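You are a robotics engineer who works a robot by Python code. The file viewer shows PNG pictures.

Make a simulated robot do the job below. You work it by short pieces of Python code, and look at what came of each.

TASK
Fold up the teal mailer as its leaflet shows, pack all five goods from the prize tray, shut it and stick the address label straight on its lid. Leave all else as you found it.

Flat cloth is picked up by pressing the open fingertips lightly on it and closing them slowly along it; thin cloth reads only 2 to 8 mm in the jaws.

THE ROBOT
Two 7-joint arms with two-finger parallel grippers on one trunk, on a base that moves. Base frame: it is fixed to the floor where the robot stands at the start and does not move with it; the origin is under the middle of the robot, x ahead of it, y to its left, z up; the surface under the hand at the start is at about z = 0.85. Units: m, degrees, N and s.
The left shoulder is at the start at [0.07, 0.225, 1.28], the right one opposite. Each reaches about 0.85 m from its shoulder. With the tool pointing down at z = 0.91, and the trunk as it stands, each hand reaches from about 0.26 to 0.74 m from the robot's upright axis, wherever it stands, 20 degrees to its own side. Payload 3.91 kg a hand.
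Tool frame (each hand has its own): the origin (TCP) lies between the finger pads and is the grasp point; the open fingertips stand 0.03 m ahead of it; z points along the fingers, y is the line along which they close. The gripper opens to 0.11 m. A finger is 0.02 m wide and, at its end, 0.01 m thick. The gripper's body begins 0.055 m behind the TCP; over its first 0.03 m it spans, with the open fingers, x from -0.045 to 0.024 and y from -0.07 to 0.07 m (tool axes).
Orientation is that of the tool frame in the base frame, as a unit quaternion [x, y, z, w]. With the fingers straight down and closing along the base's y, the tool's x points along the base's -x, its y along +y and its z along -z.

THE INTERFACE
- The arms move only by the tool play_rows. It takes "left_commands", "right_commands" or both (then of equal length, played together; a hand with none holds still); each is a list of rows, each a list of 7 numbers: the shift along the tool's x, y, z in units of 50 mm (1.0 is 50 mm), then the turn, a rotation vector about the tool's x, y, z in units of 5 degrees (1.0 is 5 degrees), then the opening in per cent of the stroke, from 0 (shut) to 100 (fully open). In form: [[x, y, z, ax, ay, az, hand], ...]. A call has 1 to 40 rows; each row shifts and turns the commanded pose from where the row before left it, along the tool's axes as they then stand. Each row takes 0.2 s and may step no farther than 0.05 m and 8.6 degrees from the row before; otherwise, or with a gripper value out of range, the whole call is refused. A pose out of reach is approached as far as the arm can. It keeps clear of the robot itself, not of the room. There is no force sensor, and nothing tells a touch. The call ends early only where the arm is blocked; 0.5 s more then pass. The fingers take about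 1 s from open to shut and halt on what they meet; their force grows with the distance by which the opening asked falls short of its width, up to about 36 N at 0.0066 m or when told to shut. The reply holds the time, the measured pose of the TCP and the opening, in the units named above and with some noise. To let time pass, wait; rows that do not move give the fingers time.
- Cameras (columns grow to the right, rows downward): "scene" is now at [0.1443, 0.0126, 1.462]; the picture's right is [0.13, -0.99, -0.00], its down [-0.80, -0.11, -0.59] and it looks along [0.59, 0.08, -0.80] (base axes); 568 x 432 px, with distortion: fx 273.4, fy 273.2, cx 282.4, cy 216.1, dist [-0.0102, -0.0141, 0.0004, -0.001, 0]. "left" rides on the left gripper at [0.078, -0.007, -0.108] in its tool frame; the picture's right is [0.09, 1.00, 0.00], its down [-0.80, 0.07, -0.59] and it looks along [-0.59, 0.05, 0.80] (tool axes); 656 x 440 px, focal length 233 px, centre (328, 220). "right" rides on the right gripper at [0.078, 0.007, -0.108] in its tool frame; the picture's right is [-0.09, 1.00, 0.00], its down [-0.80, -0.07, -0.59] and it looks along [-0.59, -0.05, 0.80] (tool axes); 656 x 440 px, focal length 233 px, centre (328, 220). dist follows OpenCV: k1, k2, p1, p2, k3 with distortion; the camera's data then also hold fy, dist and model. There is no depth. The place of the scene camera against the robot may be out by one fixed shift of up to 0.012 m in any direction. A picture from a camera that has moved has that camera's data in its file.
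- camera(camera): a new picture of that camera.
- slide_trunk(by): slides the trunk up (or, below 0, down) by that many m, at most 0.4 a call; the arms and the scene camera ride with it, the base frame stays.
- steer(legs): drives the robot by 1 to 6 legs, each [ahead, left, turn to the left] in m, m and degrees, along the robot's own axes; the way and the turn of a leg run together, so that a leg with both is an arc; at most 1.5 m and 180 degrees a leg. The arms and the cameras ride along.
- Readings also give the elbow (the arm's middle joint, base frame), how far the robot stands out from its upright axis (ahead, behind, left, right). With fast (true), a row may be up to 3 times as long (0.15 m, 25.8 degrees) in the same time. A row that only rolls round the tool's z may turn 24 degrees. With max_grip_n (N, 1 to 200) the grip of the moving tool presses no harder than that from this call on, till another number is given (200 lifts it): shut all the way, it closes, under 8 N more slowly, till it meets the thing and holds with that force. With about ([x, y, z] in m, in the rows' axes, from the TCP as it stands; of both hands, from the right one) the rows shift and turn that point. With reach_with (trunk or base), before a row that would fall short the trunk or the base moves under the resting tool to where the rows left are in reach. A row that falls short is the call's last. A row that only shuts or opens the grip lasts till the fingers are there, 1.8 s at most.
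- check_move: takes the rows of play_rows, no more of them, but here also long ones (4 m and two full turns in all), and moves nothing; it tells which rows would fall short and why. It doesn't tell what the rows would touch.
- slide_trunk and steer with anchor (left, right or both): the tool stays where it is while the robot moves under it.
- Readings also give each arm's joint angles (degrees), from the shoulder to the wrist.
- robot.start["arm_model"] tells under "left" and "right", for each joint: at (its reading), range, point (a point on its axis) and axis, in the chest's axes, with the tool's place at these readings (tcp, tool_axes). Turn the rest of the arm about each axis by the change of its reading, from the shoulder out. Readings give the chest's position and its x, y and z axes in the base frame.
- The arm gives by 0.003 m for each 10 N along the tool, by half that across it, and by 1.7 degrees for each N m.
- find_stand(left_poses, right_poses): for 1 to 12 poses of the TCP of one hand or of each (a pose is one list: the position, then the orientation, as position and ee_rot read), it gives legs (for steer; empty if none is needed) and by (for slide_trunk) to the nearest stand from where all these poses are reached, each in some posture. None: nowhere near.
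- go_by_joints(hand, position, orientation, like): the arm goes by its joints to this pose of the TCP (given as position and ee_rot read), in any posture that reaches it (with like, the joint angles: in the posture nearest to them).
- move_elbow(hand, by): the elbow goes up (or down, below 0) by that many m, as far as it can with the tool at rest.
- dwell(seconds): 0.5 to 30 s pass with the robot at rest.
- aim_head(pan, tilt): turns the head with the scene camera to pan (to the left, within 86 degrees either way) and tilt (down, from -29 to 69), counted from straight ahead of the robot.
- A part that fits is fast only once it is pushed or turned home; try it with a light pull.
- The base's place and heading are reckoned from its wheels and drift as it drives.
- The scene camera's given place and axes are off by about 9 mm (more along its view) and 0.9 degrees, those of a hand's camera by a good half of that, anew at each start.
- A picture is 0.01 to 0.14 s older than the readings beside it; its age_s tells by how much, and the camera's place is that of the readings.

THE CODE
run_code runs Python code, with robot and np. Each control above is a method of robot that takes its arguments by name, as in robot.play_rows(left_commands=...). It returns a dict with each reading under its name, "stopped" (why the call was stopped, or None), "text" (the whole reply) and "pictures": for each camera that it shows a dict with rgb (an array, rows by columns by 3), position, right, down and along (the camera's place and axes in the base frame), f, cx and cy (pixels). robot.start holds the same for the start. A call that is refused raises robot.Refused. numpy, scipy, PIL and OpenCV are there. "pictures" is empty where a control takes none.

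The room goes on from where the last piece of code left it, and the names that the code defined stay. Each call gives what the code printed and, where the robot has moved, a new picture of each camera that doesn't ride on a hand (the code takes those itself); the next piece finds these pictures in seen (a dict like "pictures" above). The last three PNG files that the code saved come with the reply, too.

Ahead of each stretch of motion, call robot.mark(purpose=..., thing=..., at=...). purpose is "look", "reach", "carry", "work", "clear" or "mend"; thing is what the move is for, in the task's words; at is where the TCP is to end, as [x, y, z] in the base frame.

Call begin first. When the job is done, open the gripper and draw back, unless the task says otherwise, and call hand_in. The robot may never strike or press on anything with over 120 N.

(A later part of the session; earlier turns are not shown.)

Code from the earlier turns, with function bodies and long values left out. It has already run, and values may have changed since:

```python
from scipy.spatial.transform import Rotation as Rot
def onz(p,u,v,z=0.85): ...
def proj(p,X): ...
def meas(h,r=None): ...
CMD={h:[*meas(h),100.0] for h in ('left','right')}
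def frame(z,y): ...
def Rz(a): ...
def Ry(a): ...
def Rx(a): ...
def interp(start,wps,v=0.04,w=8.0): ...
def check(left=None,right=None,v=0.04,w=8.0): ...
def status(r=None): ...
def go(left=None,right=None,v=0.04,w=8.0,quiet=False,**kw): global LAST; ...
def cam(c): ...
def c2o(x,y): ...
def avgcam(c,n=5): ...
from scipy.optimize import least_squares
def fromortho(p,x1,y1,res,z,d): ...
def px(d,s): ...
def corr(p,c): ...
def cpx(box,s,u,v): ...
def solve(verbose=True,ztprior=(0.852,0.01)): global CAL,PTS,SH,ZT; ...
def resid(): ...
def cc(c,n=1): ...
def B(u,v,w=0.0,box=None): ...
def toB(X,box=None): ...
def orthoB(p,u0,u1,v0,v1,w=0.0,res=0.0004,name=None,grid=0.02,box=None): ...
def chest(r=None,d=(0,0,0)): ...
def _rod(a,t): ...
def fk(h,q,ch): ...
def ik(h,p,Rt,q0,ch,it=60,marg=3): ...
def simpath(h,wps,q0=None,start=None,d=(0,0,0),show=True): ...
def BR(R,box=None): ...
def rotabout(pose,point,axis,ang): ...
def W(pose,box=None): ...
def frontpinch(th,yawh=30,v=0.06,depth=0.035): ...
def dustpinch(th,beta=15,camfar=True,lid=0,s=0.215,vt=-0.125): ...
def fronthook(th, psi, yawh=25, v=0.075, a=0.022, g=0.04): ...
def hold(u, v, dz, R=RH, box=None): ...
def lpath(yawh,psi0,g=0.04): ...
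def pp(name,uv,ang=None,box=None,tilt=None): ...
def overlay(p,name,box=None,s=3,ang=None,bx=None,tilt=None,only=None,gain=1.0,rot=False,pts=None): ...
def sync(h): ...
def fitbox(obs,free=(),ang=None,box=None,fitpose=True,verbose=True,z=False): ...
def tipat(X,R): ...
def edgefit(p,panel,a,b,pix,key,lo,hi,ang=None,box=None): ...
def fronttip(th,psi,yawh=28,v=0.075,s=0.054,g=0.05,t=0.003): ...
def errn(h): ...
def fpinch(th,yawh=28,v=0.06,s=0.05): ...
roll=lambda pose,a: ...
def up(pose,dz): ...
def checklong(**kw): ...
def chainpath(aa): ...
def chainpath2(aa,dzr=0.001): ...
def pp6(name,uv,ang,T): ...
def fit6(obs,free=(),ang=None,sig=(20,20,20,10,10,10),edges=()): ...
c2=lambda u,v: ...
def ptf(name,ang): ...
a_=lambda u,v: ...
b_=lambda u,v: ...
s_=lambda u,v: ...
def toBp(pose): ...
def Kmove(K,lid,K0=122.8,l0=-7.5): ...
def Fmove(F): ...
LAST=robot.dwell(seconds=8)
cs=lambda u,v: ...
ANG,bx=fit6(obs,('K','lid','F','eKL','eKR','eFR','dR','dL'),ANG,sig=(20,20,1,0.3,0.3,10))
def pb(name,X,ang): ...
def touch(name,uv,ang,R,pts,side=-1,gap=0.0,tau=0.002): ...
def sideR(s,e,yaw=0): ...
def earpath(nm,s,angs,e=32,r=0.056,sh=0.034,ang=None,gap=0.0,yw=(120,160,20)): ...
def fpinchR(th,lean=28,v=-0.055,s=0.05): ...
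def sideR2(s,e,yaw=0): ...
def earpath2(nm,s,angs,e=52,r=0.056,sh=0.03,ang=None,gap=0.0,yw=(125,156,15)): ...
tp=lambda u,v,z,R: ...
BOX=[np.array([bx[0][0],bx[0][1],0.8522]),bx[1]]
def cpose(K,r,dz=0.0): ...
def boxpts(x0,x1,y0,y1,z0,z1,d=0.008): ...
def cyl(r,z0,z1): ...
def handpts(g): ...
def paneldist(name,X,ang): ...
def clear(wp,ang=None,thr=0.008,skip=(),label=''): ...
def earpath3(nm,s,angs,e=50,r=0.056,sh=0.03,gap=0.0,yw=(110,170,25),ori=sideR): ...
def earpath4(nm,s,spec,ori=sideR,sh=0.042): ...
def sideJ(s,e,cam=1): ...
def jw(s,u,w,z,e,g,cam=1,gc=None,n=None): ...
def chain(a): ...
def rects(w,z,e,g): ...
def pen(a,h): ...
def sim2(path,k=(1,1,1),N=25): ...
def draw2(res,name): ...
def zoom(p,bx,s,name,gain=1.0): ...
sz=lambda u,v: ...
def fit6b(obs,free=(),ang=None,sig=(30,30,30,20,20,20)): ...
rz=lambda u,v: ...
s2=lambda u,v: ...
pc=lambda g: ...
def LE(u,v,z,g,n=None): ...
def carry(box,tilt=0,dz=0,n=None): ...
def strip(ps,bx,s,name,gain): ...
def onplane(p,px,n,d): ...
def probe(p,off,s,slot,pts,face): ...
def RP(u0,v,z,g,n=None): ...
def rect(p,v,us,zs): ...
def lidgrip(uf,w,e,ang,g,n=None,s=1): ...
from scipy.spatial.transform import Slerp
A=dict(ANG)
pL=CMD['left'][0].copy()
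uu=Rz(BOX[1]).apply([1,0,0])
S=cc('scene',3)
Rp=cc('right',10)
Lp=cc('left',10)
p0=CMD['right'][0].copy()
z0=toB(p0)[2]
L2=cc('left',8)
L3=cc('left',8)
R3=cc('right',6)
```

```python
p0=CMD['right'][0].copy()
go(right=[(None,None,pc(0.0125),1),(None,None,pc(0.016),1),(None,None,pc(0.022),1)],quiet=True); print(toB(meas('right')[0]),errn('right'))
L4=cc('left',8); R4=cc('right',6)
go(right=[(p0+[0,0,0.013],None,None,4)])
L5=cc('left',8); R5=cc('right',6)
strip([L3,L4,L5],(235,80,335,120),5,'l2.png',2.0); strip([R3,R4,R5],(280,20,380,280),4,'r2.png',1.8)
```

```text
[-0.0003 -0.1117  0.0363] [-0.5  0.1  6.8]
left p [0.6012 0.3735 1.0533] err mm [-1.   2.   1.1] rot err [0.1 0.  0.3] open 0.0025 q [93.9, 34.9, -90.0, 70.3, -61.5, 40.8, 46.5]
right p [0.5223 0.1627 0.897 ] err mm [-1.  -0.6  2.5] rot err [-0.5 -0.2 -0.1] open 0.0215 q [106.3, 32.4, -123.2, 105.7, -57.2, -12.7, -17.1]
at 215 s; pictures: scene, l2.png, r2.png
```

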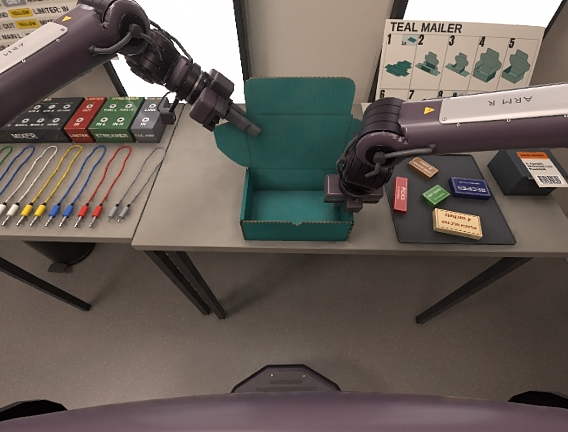

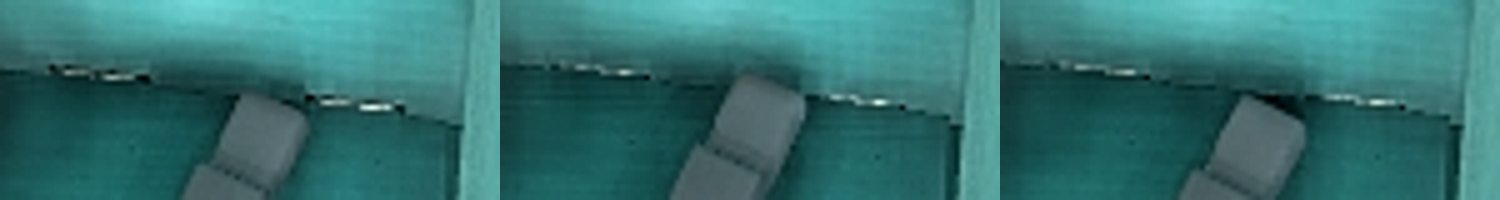

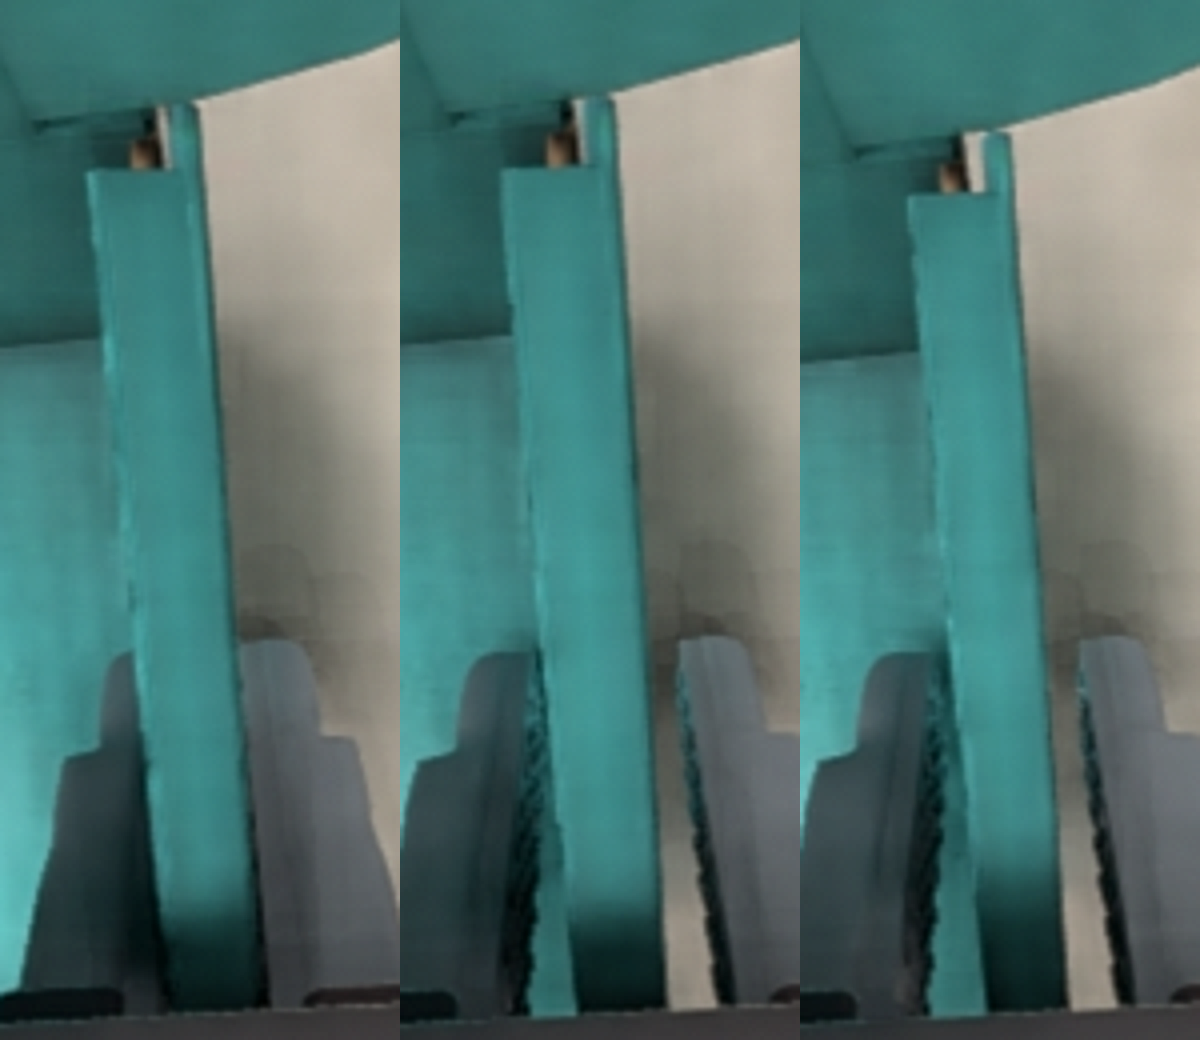

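```python
Rp=cc('right',6)
pr,Rr=meas('right'); vw=toB(pr)[1]
R2=Rx(-13)*Ry(-28)*sideJ(-1,90); HE=np.array([-0.045,0,-0.0594])
def palm(u,v,z,R,g,n=None): return (*W((np.array([u,v,z])-R.apply(HE),R)),pc(g))+((n,) if n else ())
w_=palm(-0.054,vw+0.0035,0.078,R2,0.054); clear(w_,dict(ANG,K=89),thr=0.006); print(toB(pr+Rr.apply(HE)))
sync('right')
robot.mark(purpose='work',thing='right side wall of the teal mailer (press tabs home)',at=list(w_[0]))
go(right=[(None,None,pc(0.04),1),palm(-0.055,vw+0.0035,0.086,R2,0.054,2),palm(-0.054,vw+0.0035,0.0715,R2,0.054,3)])
pr,Rr=meas('right'); print(toB(pr+Rr.apply(HE)))
L6=cc('left',8); R6=cc('right',4)
strip([L4,L5,L6],(235,80,335,120),5,'l2.png',2.0); zoom(R6,(0,0,656,440),2,'r.png',1.6)
```

```text
[ 0.028 -0.122  0.022] ['housing-eFR 3', 'housing-oR 0', 'housing-sR 0', 'housing-iR 2']
[-0.0635 -0.1121  0.0852]
left p [0.5991 0.3732 1.0536] err mm [-3.1  1.7  1.4] rot err [-0.1 -0.4  0.2] open 0.0025 q [93.8, 35.0, -90.0, 70.5, -61.3, 40.6, 46.5]
right p [0.5366 0.1595 0.8975] err mm [0.  0.8 4.5] rot err [0.3 0.9 0.1] open 0.0536 q [107.0, 21.8, -126.1, 102.5, -64.9, -19.7, -12.3]
[-0.0535 -0.1084  0.0771]
at 217 s; pictures: scene, l2.png, r.png
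```

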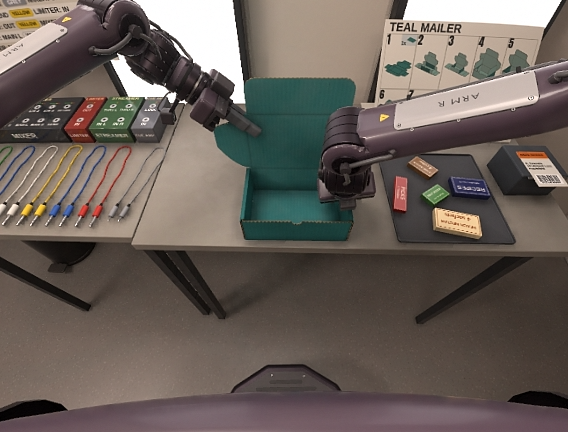

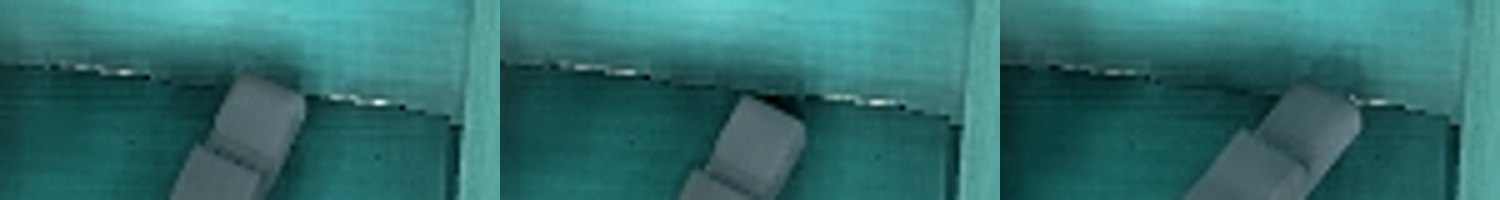

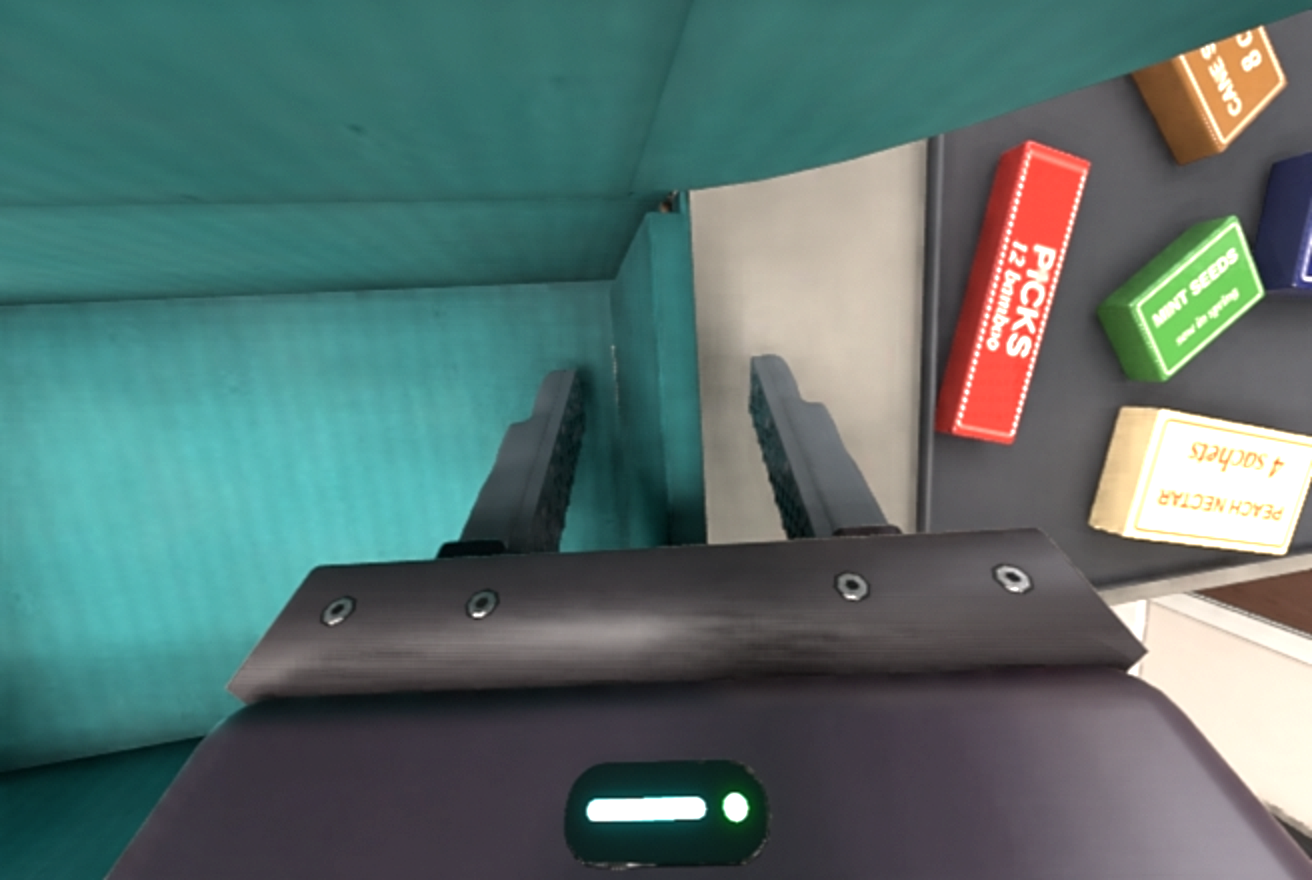

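```python
S=cc('scene',12); R6=cc('right',8)
zoom(S,(385,150,500,250),11,'s2.png',1.15); zoom(R6,(455,0,656,300),5,'r2.png',1.0); zoom(S,(480,135,568,205),12,'s3.png',1.3)
```

```text
at 217 s; pictures: s2.png, r2.png, s3.png
```

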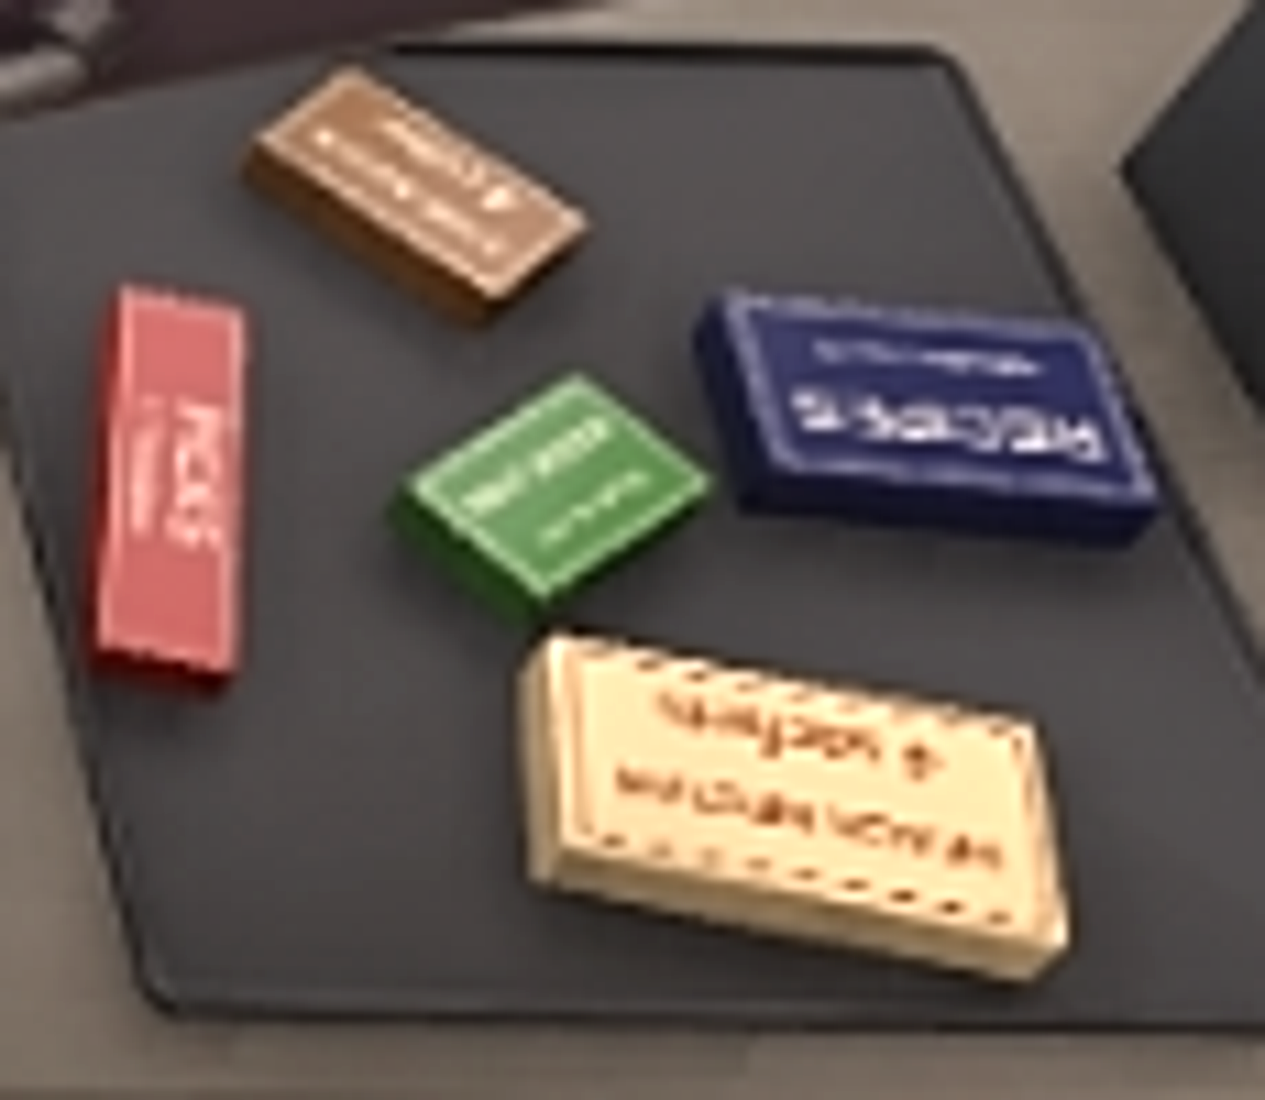

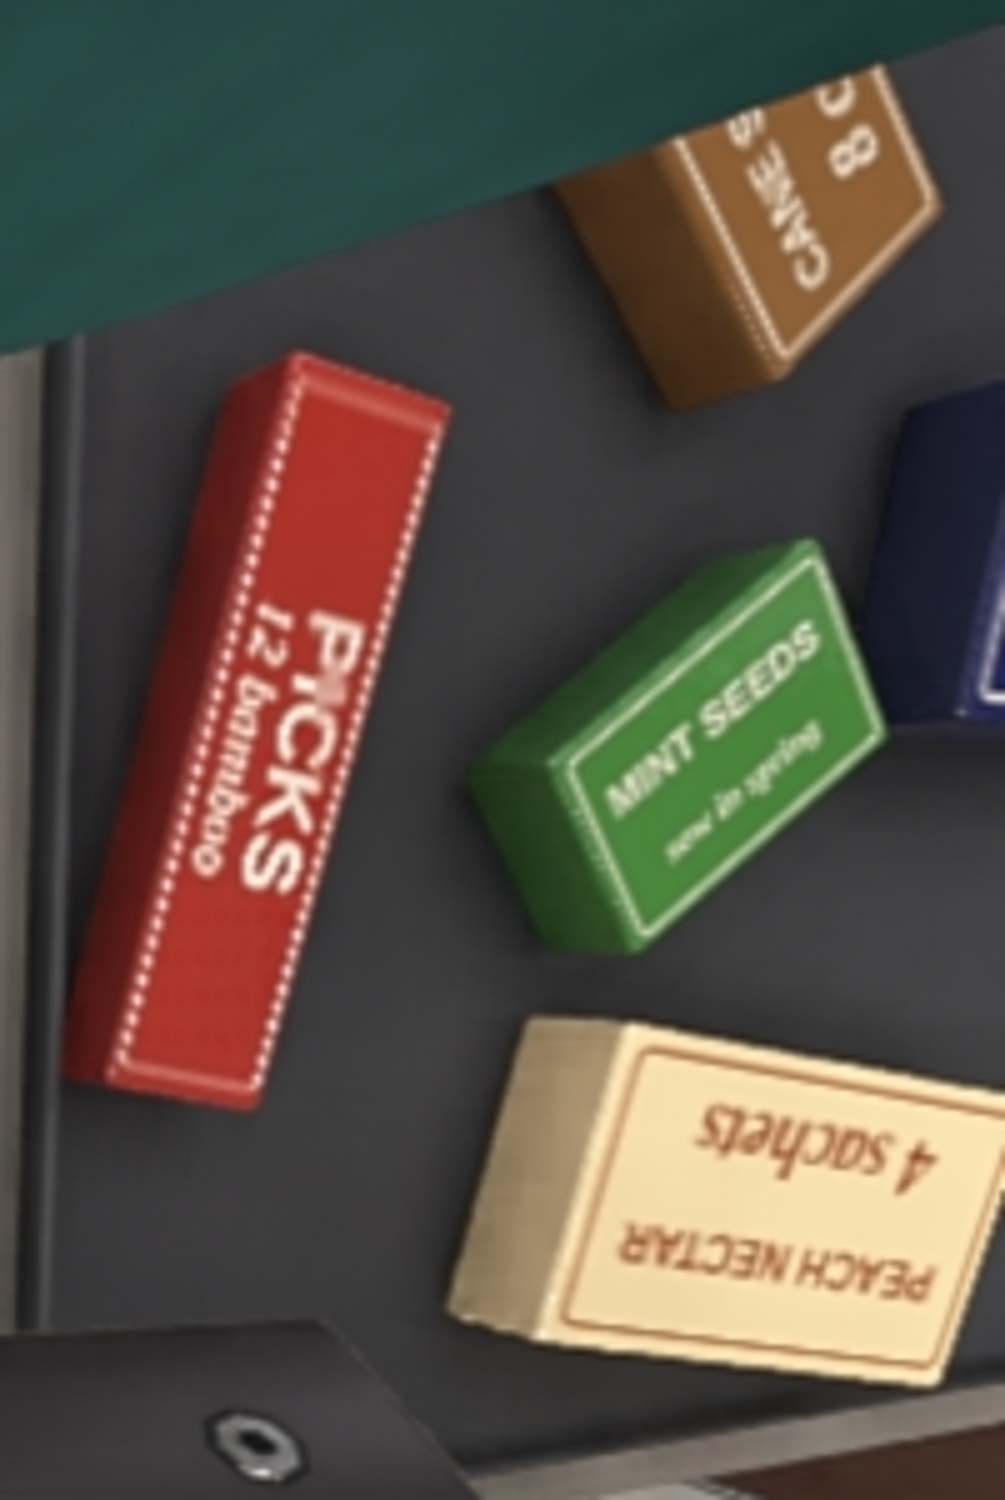

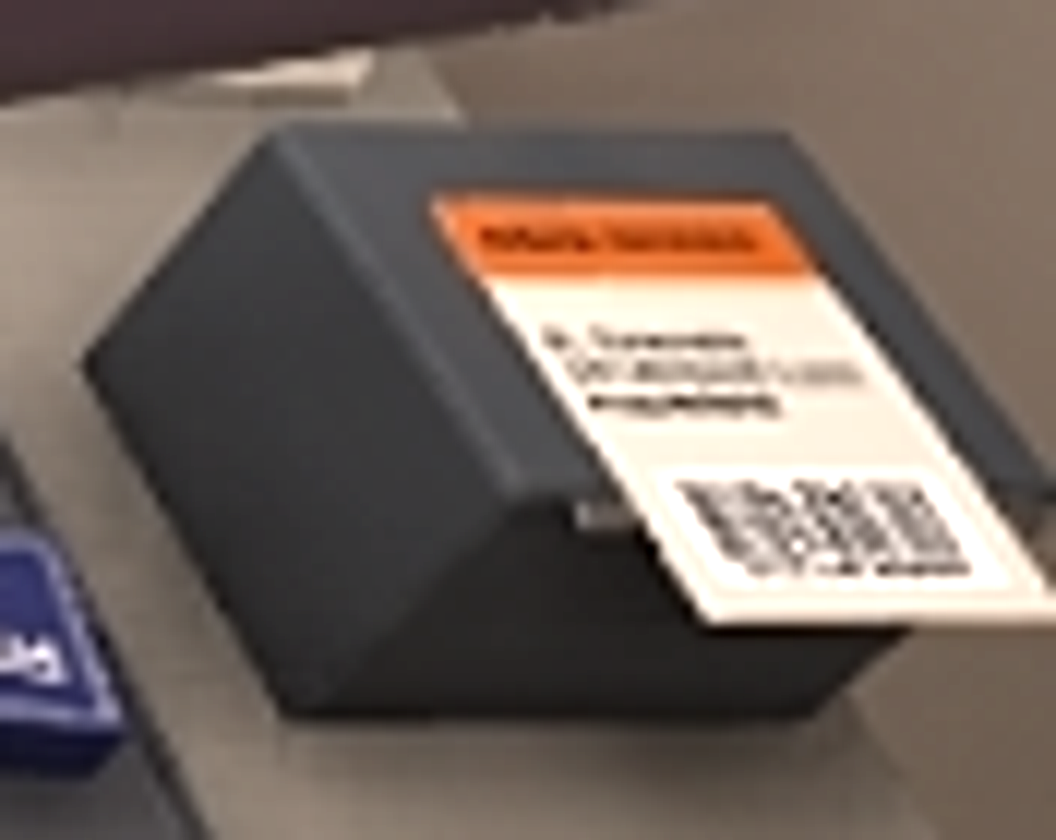

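```python
sg=lambda u,v: cpx((385,150),11,u,v); rg=lambda u,v: cpx((455,0),5,u,v)
# corner keys: (a along long axis, b to its left, top)
GO={'PICKS':([0.57,0,-10,0.11,0.028,0.02],[(S,(1,1,1),sg(120,285)),(S,(1,-1,1),sg(248,298)),(S,(-1,-1,1),sg(238,670)),(S,(-1,1,1),sg(98,648)),(S,(-1,1,0),sg(88,672)),(S,(-1,-1,0),sg(225,695)),(R6,(1,1,1),rg(297,350)),(R6,(1,-1,1),rg(453,405)),(R6,(-1,-1,1),rg(258,1110)),(R6,(-1,1,1),rg(107,1085)),(R6,(1,1,0),rg(225,385)),(R6,(-1,1,0),rg(62,1075))]),
'MINT':([0.56,-0.09,-50,0.06,0.045,0.02],[(S,(1,1,1),sg(578,370)),(S,(1,-1,1),sg(712,483)),(S,(-1,-1,1),sg(541,602)),(S,(-1,1,1),sg(408,485)),(S,(-1,1,0),sg(388,520)),(S,(-1,-1,0),sg(520,630)),(R6,(1,1,1),rg(812,537)),(R6,(1,-1,1),rg(888,735)),(R6,(-1,-1,1),rg(637,955)),(R6,(-1,1,1),rg(556,762)),(R6,(-1,1,0),rg(468,775)),(R6,(-1,-1,0),rg(545,950)),(R6,(1,1,0),rg(715,555))]),
'PEACH':([0.48,-0.1,75,0.1,0.056,0.02],[(S,(1,-1,1),sg(552,632)),(S,(-1,-1,1),sg(1035,715)),(S,(-1,1,1),sg(1072,945)),(S,(1,1,1),sg(562,850)),(S,(1,-1,0),sg(518,668)),(S,(1,1,0),sg(532,882)),(S,(-1,1,0),sg(1035,982)),(R6,(1,-1,1),rg(622,1022)),(R6,(1,1,1),rg(535,1340)),(R6,(-1,1,1),rg(940,1388)),(R6,(1,-1,0),rg(530,1018)),(R6,(1,1,0),rg(447,1312))]),
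'CANE':([0.66,-0.07,35,0.075,0.04,0.02],[(S,(1,-1,1),sg(352,66)),(S,(-1,-1,1),sg(592,220)),(S,(-1,1,1),sg(497,300)),(S,(1,1,1),sg(257,140)),(S,(1,1,0),sg(240,172)),(S,(-1,1,0),sg(478,330)),(R6,(-1,1,1),rg(782,378)),(R6,(-1,-1,1),rg(943,205)),(R6,(-1,1,0),rg(675,413))]),
'RECIPES':([0.59,-0.19,80,0.09,0.06,0.02],[(S,(1,-1,1),sg(725,288)),(S,(-1,-1,1),sg(1090,322)),(S,(-1,1,1),sg(1163,503)),(S,(1,1,1),sg(775,470)),(S,(1,-1,0),sg(693,325)),(S,(1,1,0),sg(742,510)),(S,(-1,1,0),sg(1130,545)),(R6,(1,1,1),rg(955,718)),(R6,(1,-1,0),rg(908,408))])}
def corner(g,k,z0): return np.array([g[0],g[1],z0])+Rz(g[2]).apply([k[0]*g[3]/2,k[1]*g[4]/2,k[2]*g[5]])
names=list(GO)
def res(x):
    r=[]
    for i,n in enumerate(names):
        g=x[3+6*i:9+6*i]
        for p,k,q in GO[n][1]:
            X=corner(g,k,x[0])+(np.array([x[1],x[2],0]) if p is S else 0); r+=list(proj(p,X[None])[0]-q)
    return np.r_[r,(x[0]-0.853)/0.003,x[1]/0.003,x[2]/0.003]
s=least_squares(res,np.r_[0.853,0,0,np.ravel([GO[n][0] for n in names])],loss='soft_l1',x_scale=np.r_[[0.001]*3,np.tile([.001,.001,1,.001,.001,.001],5)])
ZT=s.x[0]; print('tray z',ZT,'scene offset',s.x[1:3],'rms',np.sqrt(np.mean(s.fun**2)))
GD={n:s.x[3+6*i:9+6*i].copy() for i,n in enumerate(names)}
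for n in names: print(n,np.round(GD[n],4))
obs=[(R6,'base',(0.0726,-0.107),c2(612,280)),(R6,'sR',(0.071,-0.200,-0.0028),c2(648,214)),(R6,'oR',(0.075,-0.1935,-0.0028),c2(690,191)),(S,'F',(-0.074,0.1125,-0.0028),np.array([245.3,239.6])),(S,'F',(-0.074,-0.1125,-0.0028),np.array([346.6,240.0]))]
edges=[(R6,'base',(0.0726,-0.1),(0.0726,0.1),c2(5,306)),(R6,'base',(-0.0726,-0.1),(-0.0726,0.1),c2(10,771)),(R6,'base',(-0.0726,-0.1),(-0.0726,0.1),c2(195,738)),(R6,'sR',(0.071,-0.1935,-0.0028),(-0.071,-0.1935,-0.0028),c2(704,530))]
A2,B2=fit6(obs,[],dict(ANG,K=89),sig=(10,10,1,0.3,0.3,3),edges=edges)
```

```text
tray z 0.8531148951073744 scene offset [ 0.0002 -0.0011] rms 0.3505714975201065
PICKS [  0.5676   0.0097 -16.2495   0.1092   0.0292   0.0108]
MINT [  0.561   -0.0759 -57.7388   0.0595   0.0386   0.0125]
PEACH [ 0.4775 -0.0988 74.9594  0.101   0.0558  0.014 ]
CANE [ 0.6558 -0.0729 39.2895  0.0683  0.0385  0.0131]
RECIPES [ 0.5836 -0.1706 82.4384  0.0862  0.055   0.0137]
c [0.5193 0.2752 0.8509] roll,pitch [-0.4 -0.1] yaw -1.9 {} res [-2.0, 0.3, 1.8, -0.9, -0.1, 0.3, 0.2, 0.1, -2.4, 0.7, -0.2, 0.2, 0.4, -0.2]
at 217 s; pictures: none, as the robot has not moved
```

```python
BOX[0]=np.array([0.5195,0.2752,0.852]); BOX[1]=-1.9; ANG.update(K=88,lid=-2.5)
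def Rg(camdir):
    x=np.array([np.cos(np.radians(camdir)),np.sin(np.radians(camdir)),0]); z=np.array([0,0,-1.]); return frame(z,np.cross(z,x))
CAMD={'PEACH':GD['PEACH'][2]-180,'RECIPES':GD['RECIPES'][2]-180,'CANE':GD['CANE'][2]-180,'MINT':GD['MINT'][2],'PICKS':GD['PICKS'][2]}
def gp(n,dz=0,g=None,nr=None):
    d=GD[n]; return (np.array([d[0],d[1],ZT+0.0025+0.032+dz]),Rg(CAMD[n]),pc(d[4]+0.02 if g is None else g))+((nr,) if nr else ())
pr,Rr=meas('right'); pl,Rl=meas('left')
sl=Slerp([0,1],Rot.concatenate([Rr,gp('PEACH')[1]]))
rw=[(pr+[-0.003,0,0.012],Rr,pc(0.054),1),(pr+[-0.018,0,0.085],sl(0.08),pc(0.06)),(np.array([0.485,0.08,0.985]),sl(0.45),pc(0.07)),(np.array([0.478,-0.04,0.965]),sl(0.85),pc(0.076)),gp('PEACH',0.045)]
simpath('right',rw)
for i,p_ in enumerate(interp([pr,Rr,50],rw)): clear(p_,thr=0.008,label=str(i))
lw=[(None,None,pc(0.03),2),(pl-Rl.apply([0,0,0.095]),None,pc(0.03),3)]
```

```text
right [0.534 0.16  0.91 ] q [ 108.   22. -126.  103.  -66.  -19.  -13.] err 0.1mm 0.0deg elbow [ 0.34 -0.02  1.29] wrist [0.45 0.2  1.07]
right [0.519 0.16  0.982] q [ 115.   25. -119.  107.  -76.   -9.   -3.] err 0.0mm 0.0deg elbow [ 0.33 -0.03  1.32] wrist [0.44 0.2  1.15]
right [0.485 0.08  0.985] q [ 116.   39. -118.  110.  -81.   -1.   25.] err 0.0mm 0.0deg elbow [ 0.29 -0.1   1.31] wrist [0.45 0.12 1.17]
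right [ 0.478 -0.04   0.965] q [ 115.   58. -121.  100.  -81.    6.   39.] err 0.0mm 0.0deg elbow [ 0.23 -0.17  1.28] wrist [ 0.47 -0.02  1.15]
right [ 0.477 -0.099  0.933] q [ 112.   64. -122.   91.  -77.    9.   41.] err 0.0mm 0.0deg elbow [ 0.21 -0.18  1.26] wrist [ 0.48 -0.1   1.12]
0 [ 0.032 -0.121  0.031] ['housing-sR 7']
1 [ 0.024 -0.122  0.068] []
2 [ 0.015 -0.122  0.104] []
3 [ 0.009 -0.136  0.104] []
4 [ 0.003 -0.15   0.104] []
5 [-0.003 -0.163  0.104] []
6 [-0.009 -0.177  0.104] []
7 [-0.016 -0.19   0.104] []
8 [-0.022 -0.203  0.104] []
9 [-0.023 -0.223  0.101] []
10 [-0.025 -0.242  0.097] []
11 [-0.026 -0.262  0.094] []
12 [-0.028 -0.281  0.09 ] []
13 [-0.029 -0.3    0.087] []
14 [-0.03  -0.319  0.083] []
15 [-0.03  -0.338  0.072] []
16 [-0.03  -0.356  0.061] []
17 [-0.03  -0.375  0.051] []
at 217 s; pictures: none, as the robot has not moved
```

```python
robot.mark(purpose='reach',thing='peach nectar carton',at=list(gp('PEACH')[0]))
lw=[(None,None,0,3),(None,None,pc(0.03),2),(pl-Rl.apply([0,0,0.095]),None,pc(0.03),3)]
go(left=lw,right=rw,w=8.5)
Rp=cc('right',3); Lp=cc('left',6); S=cc('scene',4)
def cub(n): return [corner(GD[n],(a,b,t),ZT) for a in(-1,1) for b in(-1,1) for t in(0,1)]
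overlay(Rp,'r.png',s=2,only=[],pts=sum([cub(n) for n in names],[])); zoom(Lp,(200,0,360,150),7,'l2.png',1.8); overlay(S,'s2.png',s=5,bx=(170,45,400,250),gain=1.5,only=['lid','tuck','dL','dR','F','K','sL','sR'])
```

```text
left p [0.6021 0.4467 1.1181] err mm [-0.5  2.9  1.1] rot err [ 0.1 -0.   0.1] open 0.0298 q [104.8, 38.9, -96.3, 65.6, -70.5, 51.7, 38.9]
right p [ 0.4792 -0.0983  0.9297] err mm [ 1.7  0.5 -2.9] rot err [ 0.6  0.  -0.1] open 0.0805 q [117.9, 63.2, -131.2, 93.7, -72.9, 11.4, 43.0]
at 222 s; pictures: scene, r.png, l2.png, s2.png
```

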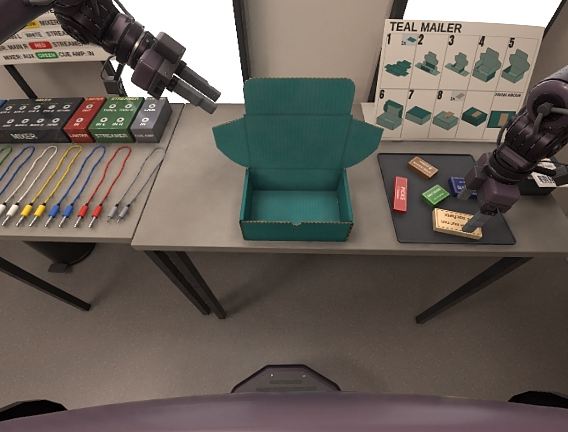

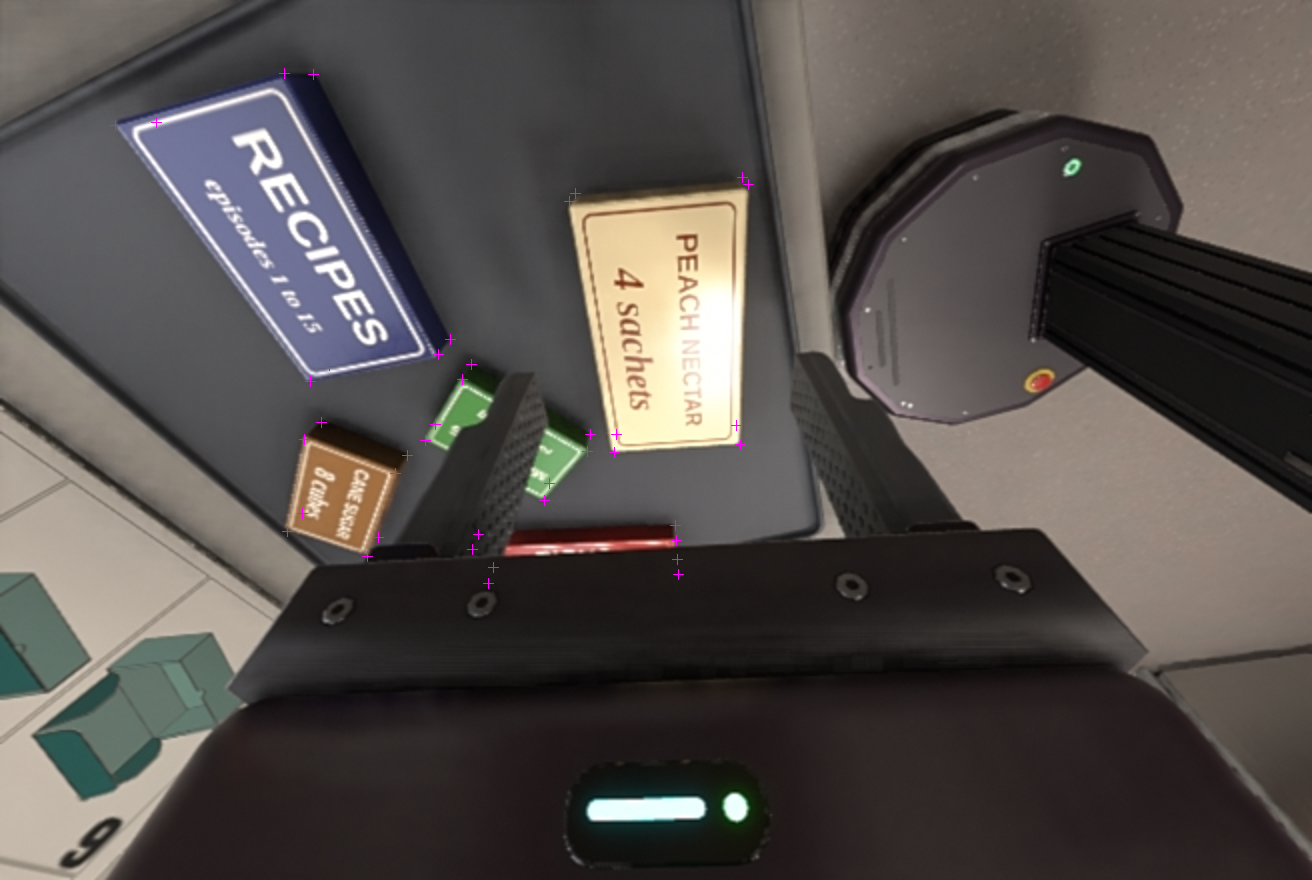

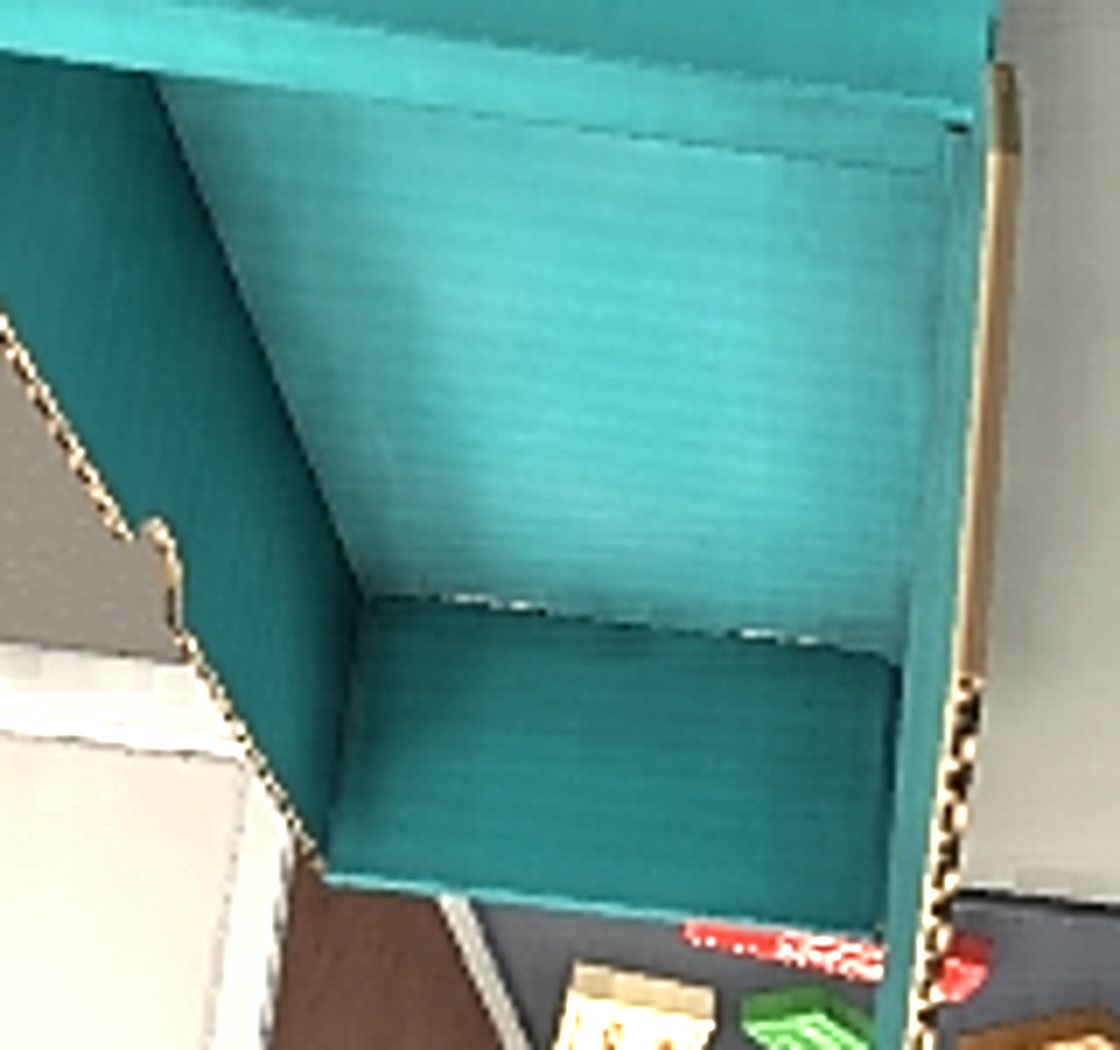

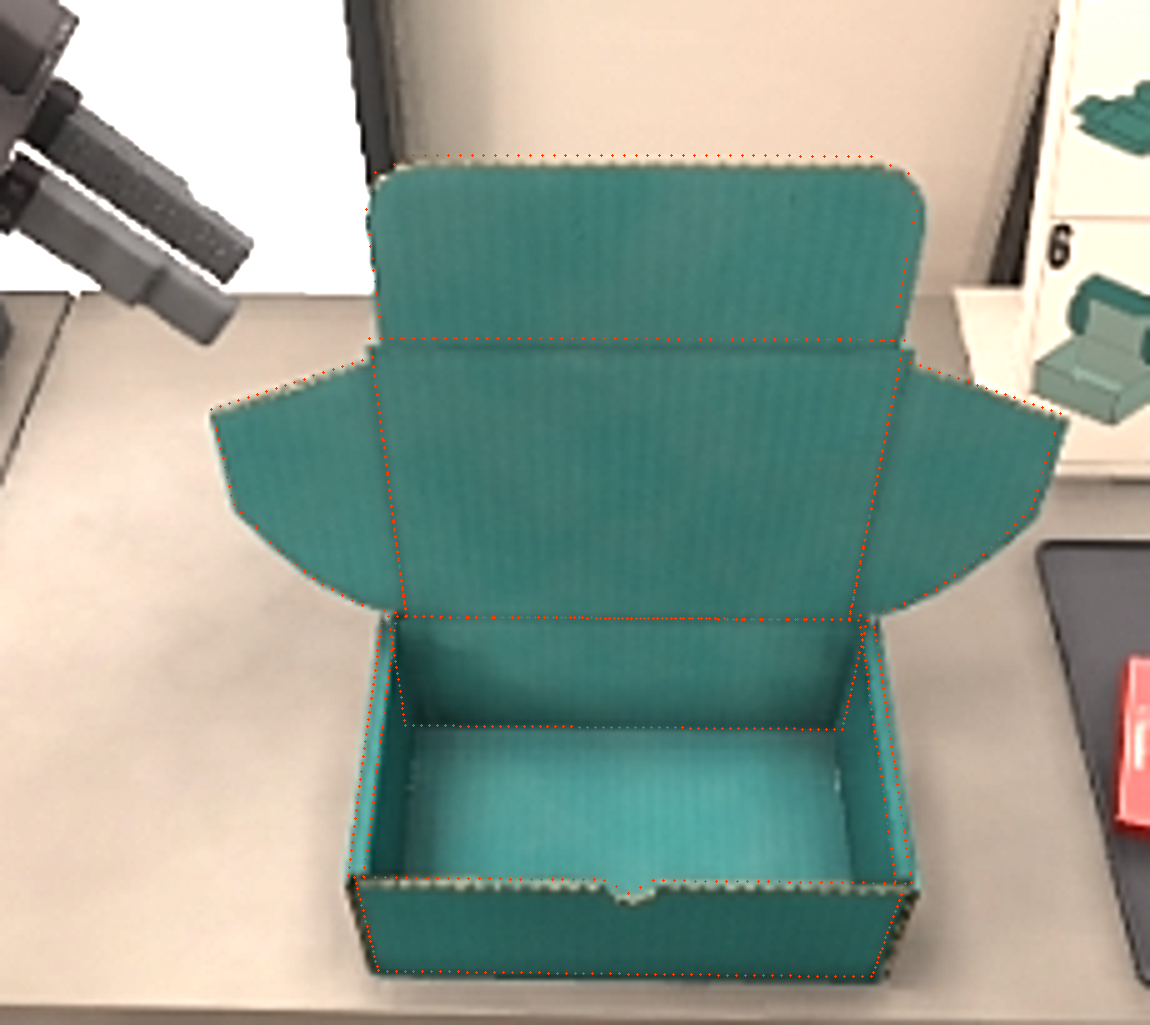

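```python
ANG.update(K=89,lid=-1.5)
RB=Rg(BOX[1]-90)
def bp(u,v,z,g=None,n=None,R=None): return (B(u,v,z+0.032),R or RB,None if g is None else pc(g))+((n,) if n else ())
def pick(n,along=0,side=0,g=None,zt=0.003,pre=()):
    d=GD[n]; p,R,_=gp(n); p=p+Rz(d[2]).apply([along,side,0]); p[2]=ZT+zt+0.032; g=pc(d[4]+(g or 0.014))
    robot.mark(purpose='reach',thing=NAME[n],at=list(p))
    ok=go(right=list(pre)+[(p+[0,0,0.015],R,g,1),(p,R,g,1),(None,None,0,1)],max_grip_n=12,quiet=True,w=8.5)
    print(n,'grip',LAST['right_opening'],'err',errn('right')); return ok and abs(LAST['right_opening']-d[4])<0.005
def place(n,u,v,z,via=None,zt=0.003):
    p,R=CMD['right'][:2]; sl=Slerp([0,1],Rot.concatenate([R,RB])); a=toB(p)
    wps=[(p+[0,0,0.03],R,0,1)]+(via or [bp(a[0]*0.4+(u-0.004)*0.6,(a[1]-0.18)/2,0.085,R=sl(0.6)),bp(u-0.004,-0.17,0.110)])+[bp(u-0.004,max(v-0.035,-0.12),0.115),bp(u,v,0.085),bp(u,v,z+zt+0.02),bp(u,v,z+zt+0.0005,n=2)]
    wps=[(w[0],w[1],0)+tuple(w[3:]) for w in wps]
    robot.mark(purpose='carry',thing=NAME[n],at=list(wps[-1][0]))
    ok=go(right=wps,quiet=True,w=8.5); print('placed err',errn('right'),'open',LAST['right_opening']); return ok
NAME={'PEACH':'peach nectar carton','RECIPES':'recipes carton','CANE':'cane sugar carton','MINT':'mint seeds carton','PICKS':'picks carton'}
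for nm,q in dict(rim1=(752,60),rim2=(770,200),rim3=(790,350),rim4=(812,500)).items(): print(nm,np.round(onz(Rp,*c2(*q),0.857),4))
sync('right')
if pick('PEACH',along=0.008,side=-0.001,g=0.011,zt=0.004):
    place('PEACH',-0.002,0.046,0.0,zt=0.004)
Rp=cc('right',3); overlay(Rp,'r.png',s=2,only=['base','sL','sR'],gain=1.3)
```

```text
rim1 [ 0.4282 -0.1691  0.857 ]
rim2 [ 0.4306 -0.1316  0.857 ]
rim3 [ 0.434  -0.0747  0.857 ]
rim4 [0.4382 0.0131 0.857 ]
PEACH grip 0.0556 err [-0.5 -0.7 -0.9]
placed err [-2.3  1.  -1.2] open 0.0558
at 228 s; pictures: scene, r.png
```

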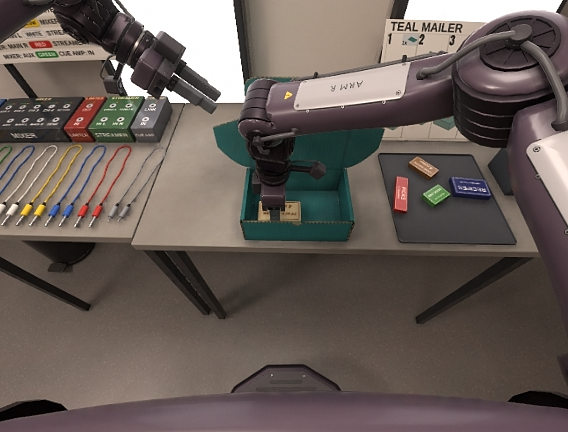

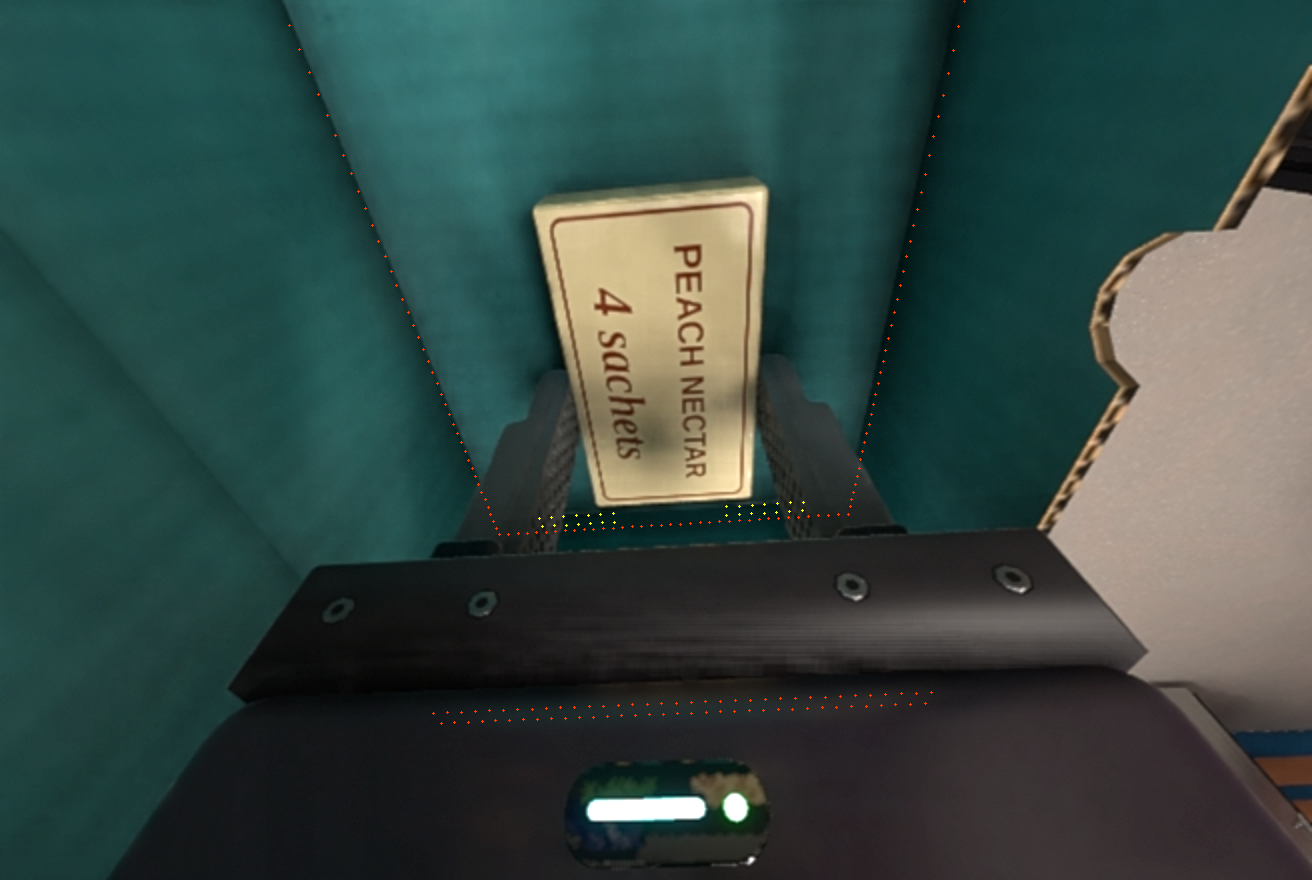

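```python
import io,contextlib
def chk(h,wps,thr=0.006,ang=None,skip=()):
    bad=[]
    for i,p_ in enumerate(interp(CMD[h],wps)):
        b=io.StringIO()
        with contextlib.redirect_stdout(b): clear(p_,ang,thr=thr,label=str(i),skip=skip)
        if not b.getvalue().strip().endswith('[]'): bad.append(b.getvalue().strip())
    print('\n'.join(bad) if bad else 'clear'); return not bad
def leave(prev,n,g=0.014):
    a=toB(CMD['right'][0]); g0=GD[prev][4]+0.014; d=GD[n]; t=toB(gp(n)[0]); sl=Slerp([0,1],Rot.concatenate([RB,Rg(CAMD[n])])); g1=d[4]+g
    if abs(g1-g0)<0.004: g1=g0
    robot.mark(purpose='clear',thing=NAME[prev],at=list(B(a[0],a[1],0.12)))
    go(right=[(None,None,pc(g0),1)],quiet=True)
    return [bp(a[0],a[1],a[2]-0.032+0.02,g0,1),bp(a[0]-0.002,a[1]-0.008,0.085,g0),bp(-0.008,max(a[1]-0.05,-0.11),0.11,g0),bp(-0.008,-0.19,0.105,g1),bp(t[0]*0.55,(t[1]-0.19)/2-0.01,0.085,g1,R=sl(0.6)),bp(t[0],t[1],0.045,g1,R=sl(1))],g1-d[4]
pre,g=leave('PEACH','RECIPES')
if chk('right',pre,skip=('base',)) and pick('RECIPES',g=g,pre=pre):
    place('RECIPES',-0.002,0.038,GD['PEACH'][5])
Rp=cc('right',3); overlay(Rp,'r.png',s=2,only=['base','sL','sR'],gain=1.3)
```

```text
clear
RECIPES grip 0.0549 err [-2.5 -1.7 -1.1]
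placed err [-4.   0.2  1.2] open 0.0549
at 241 s; pictures: scene, r.png
```

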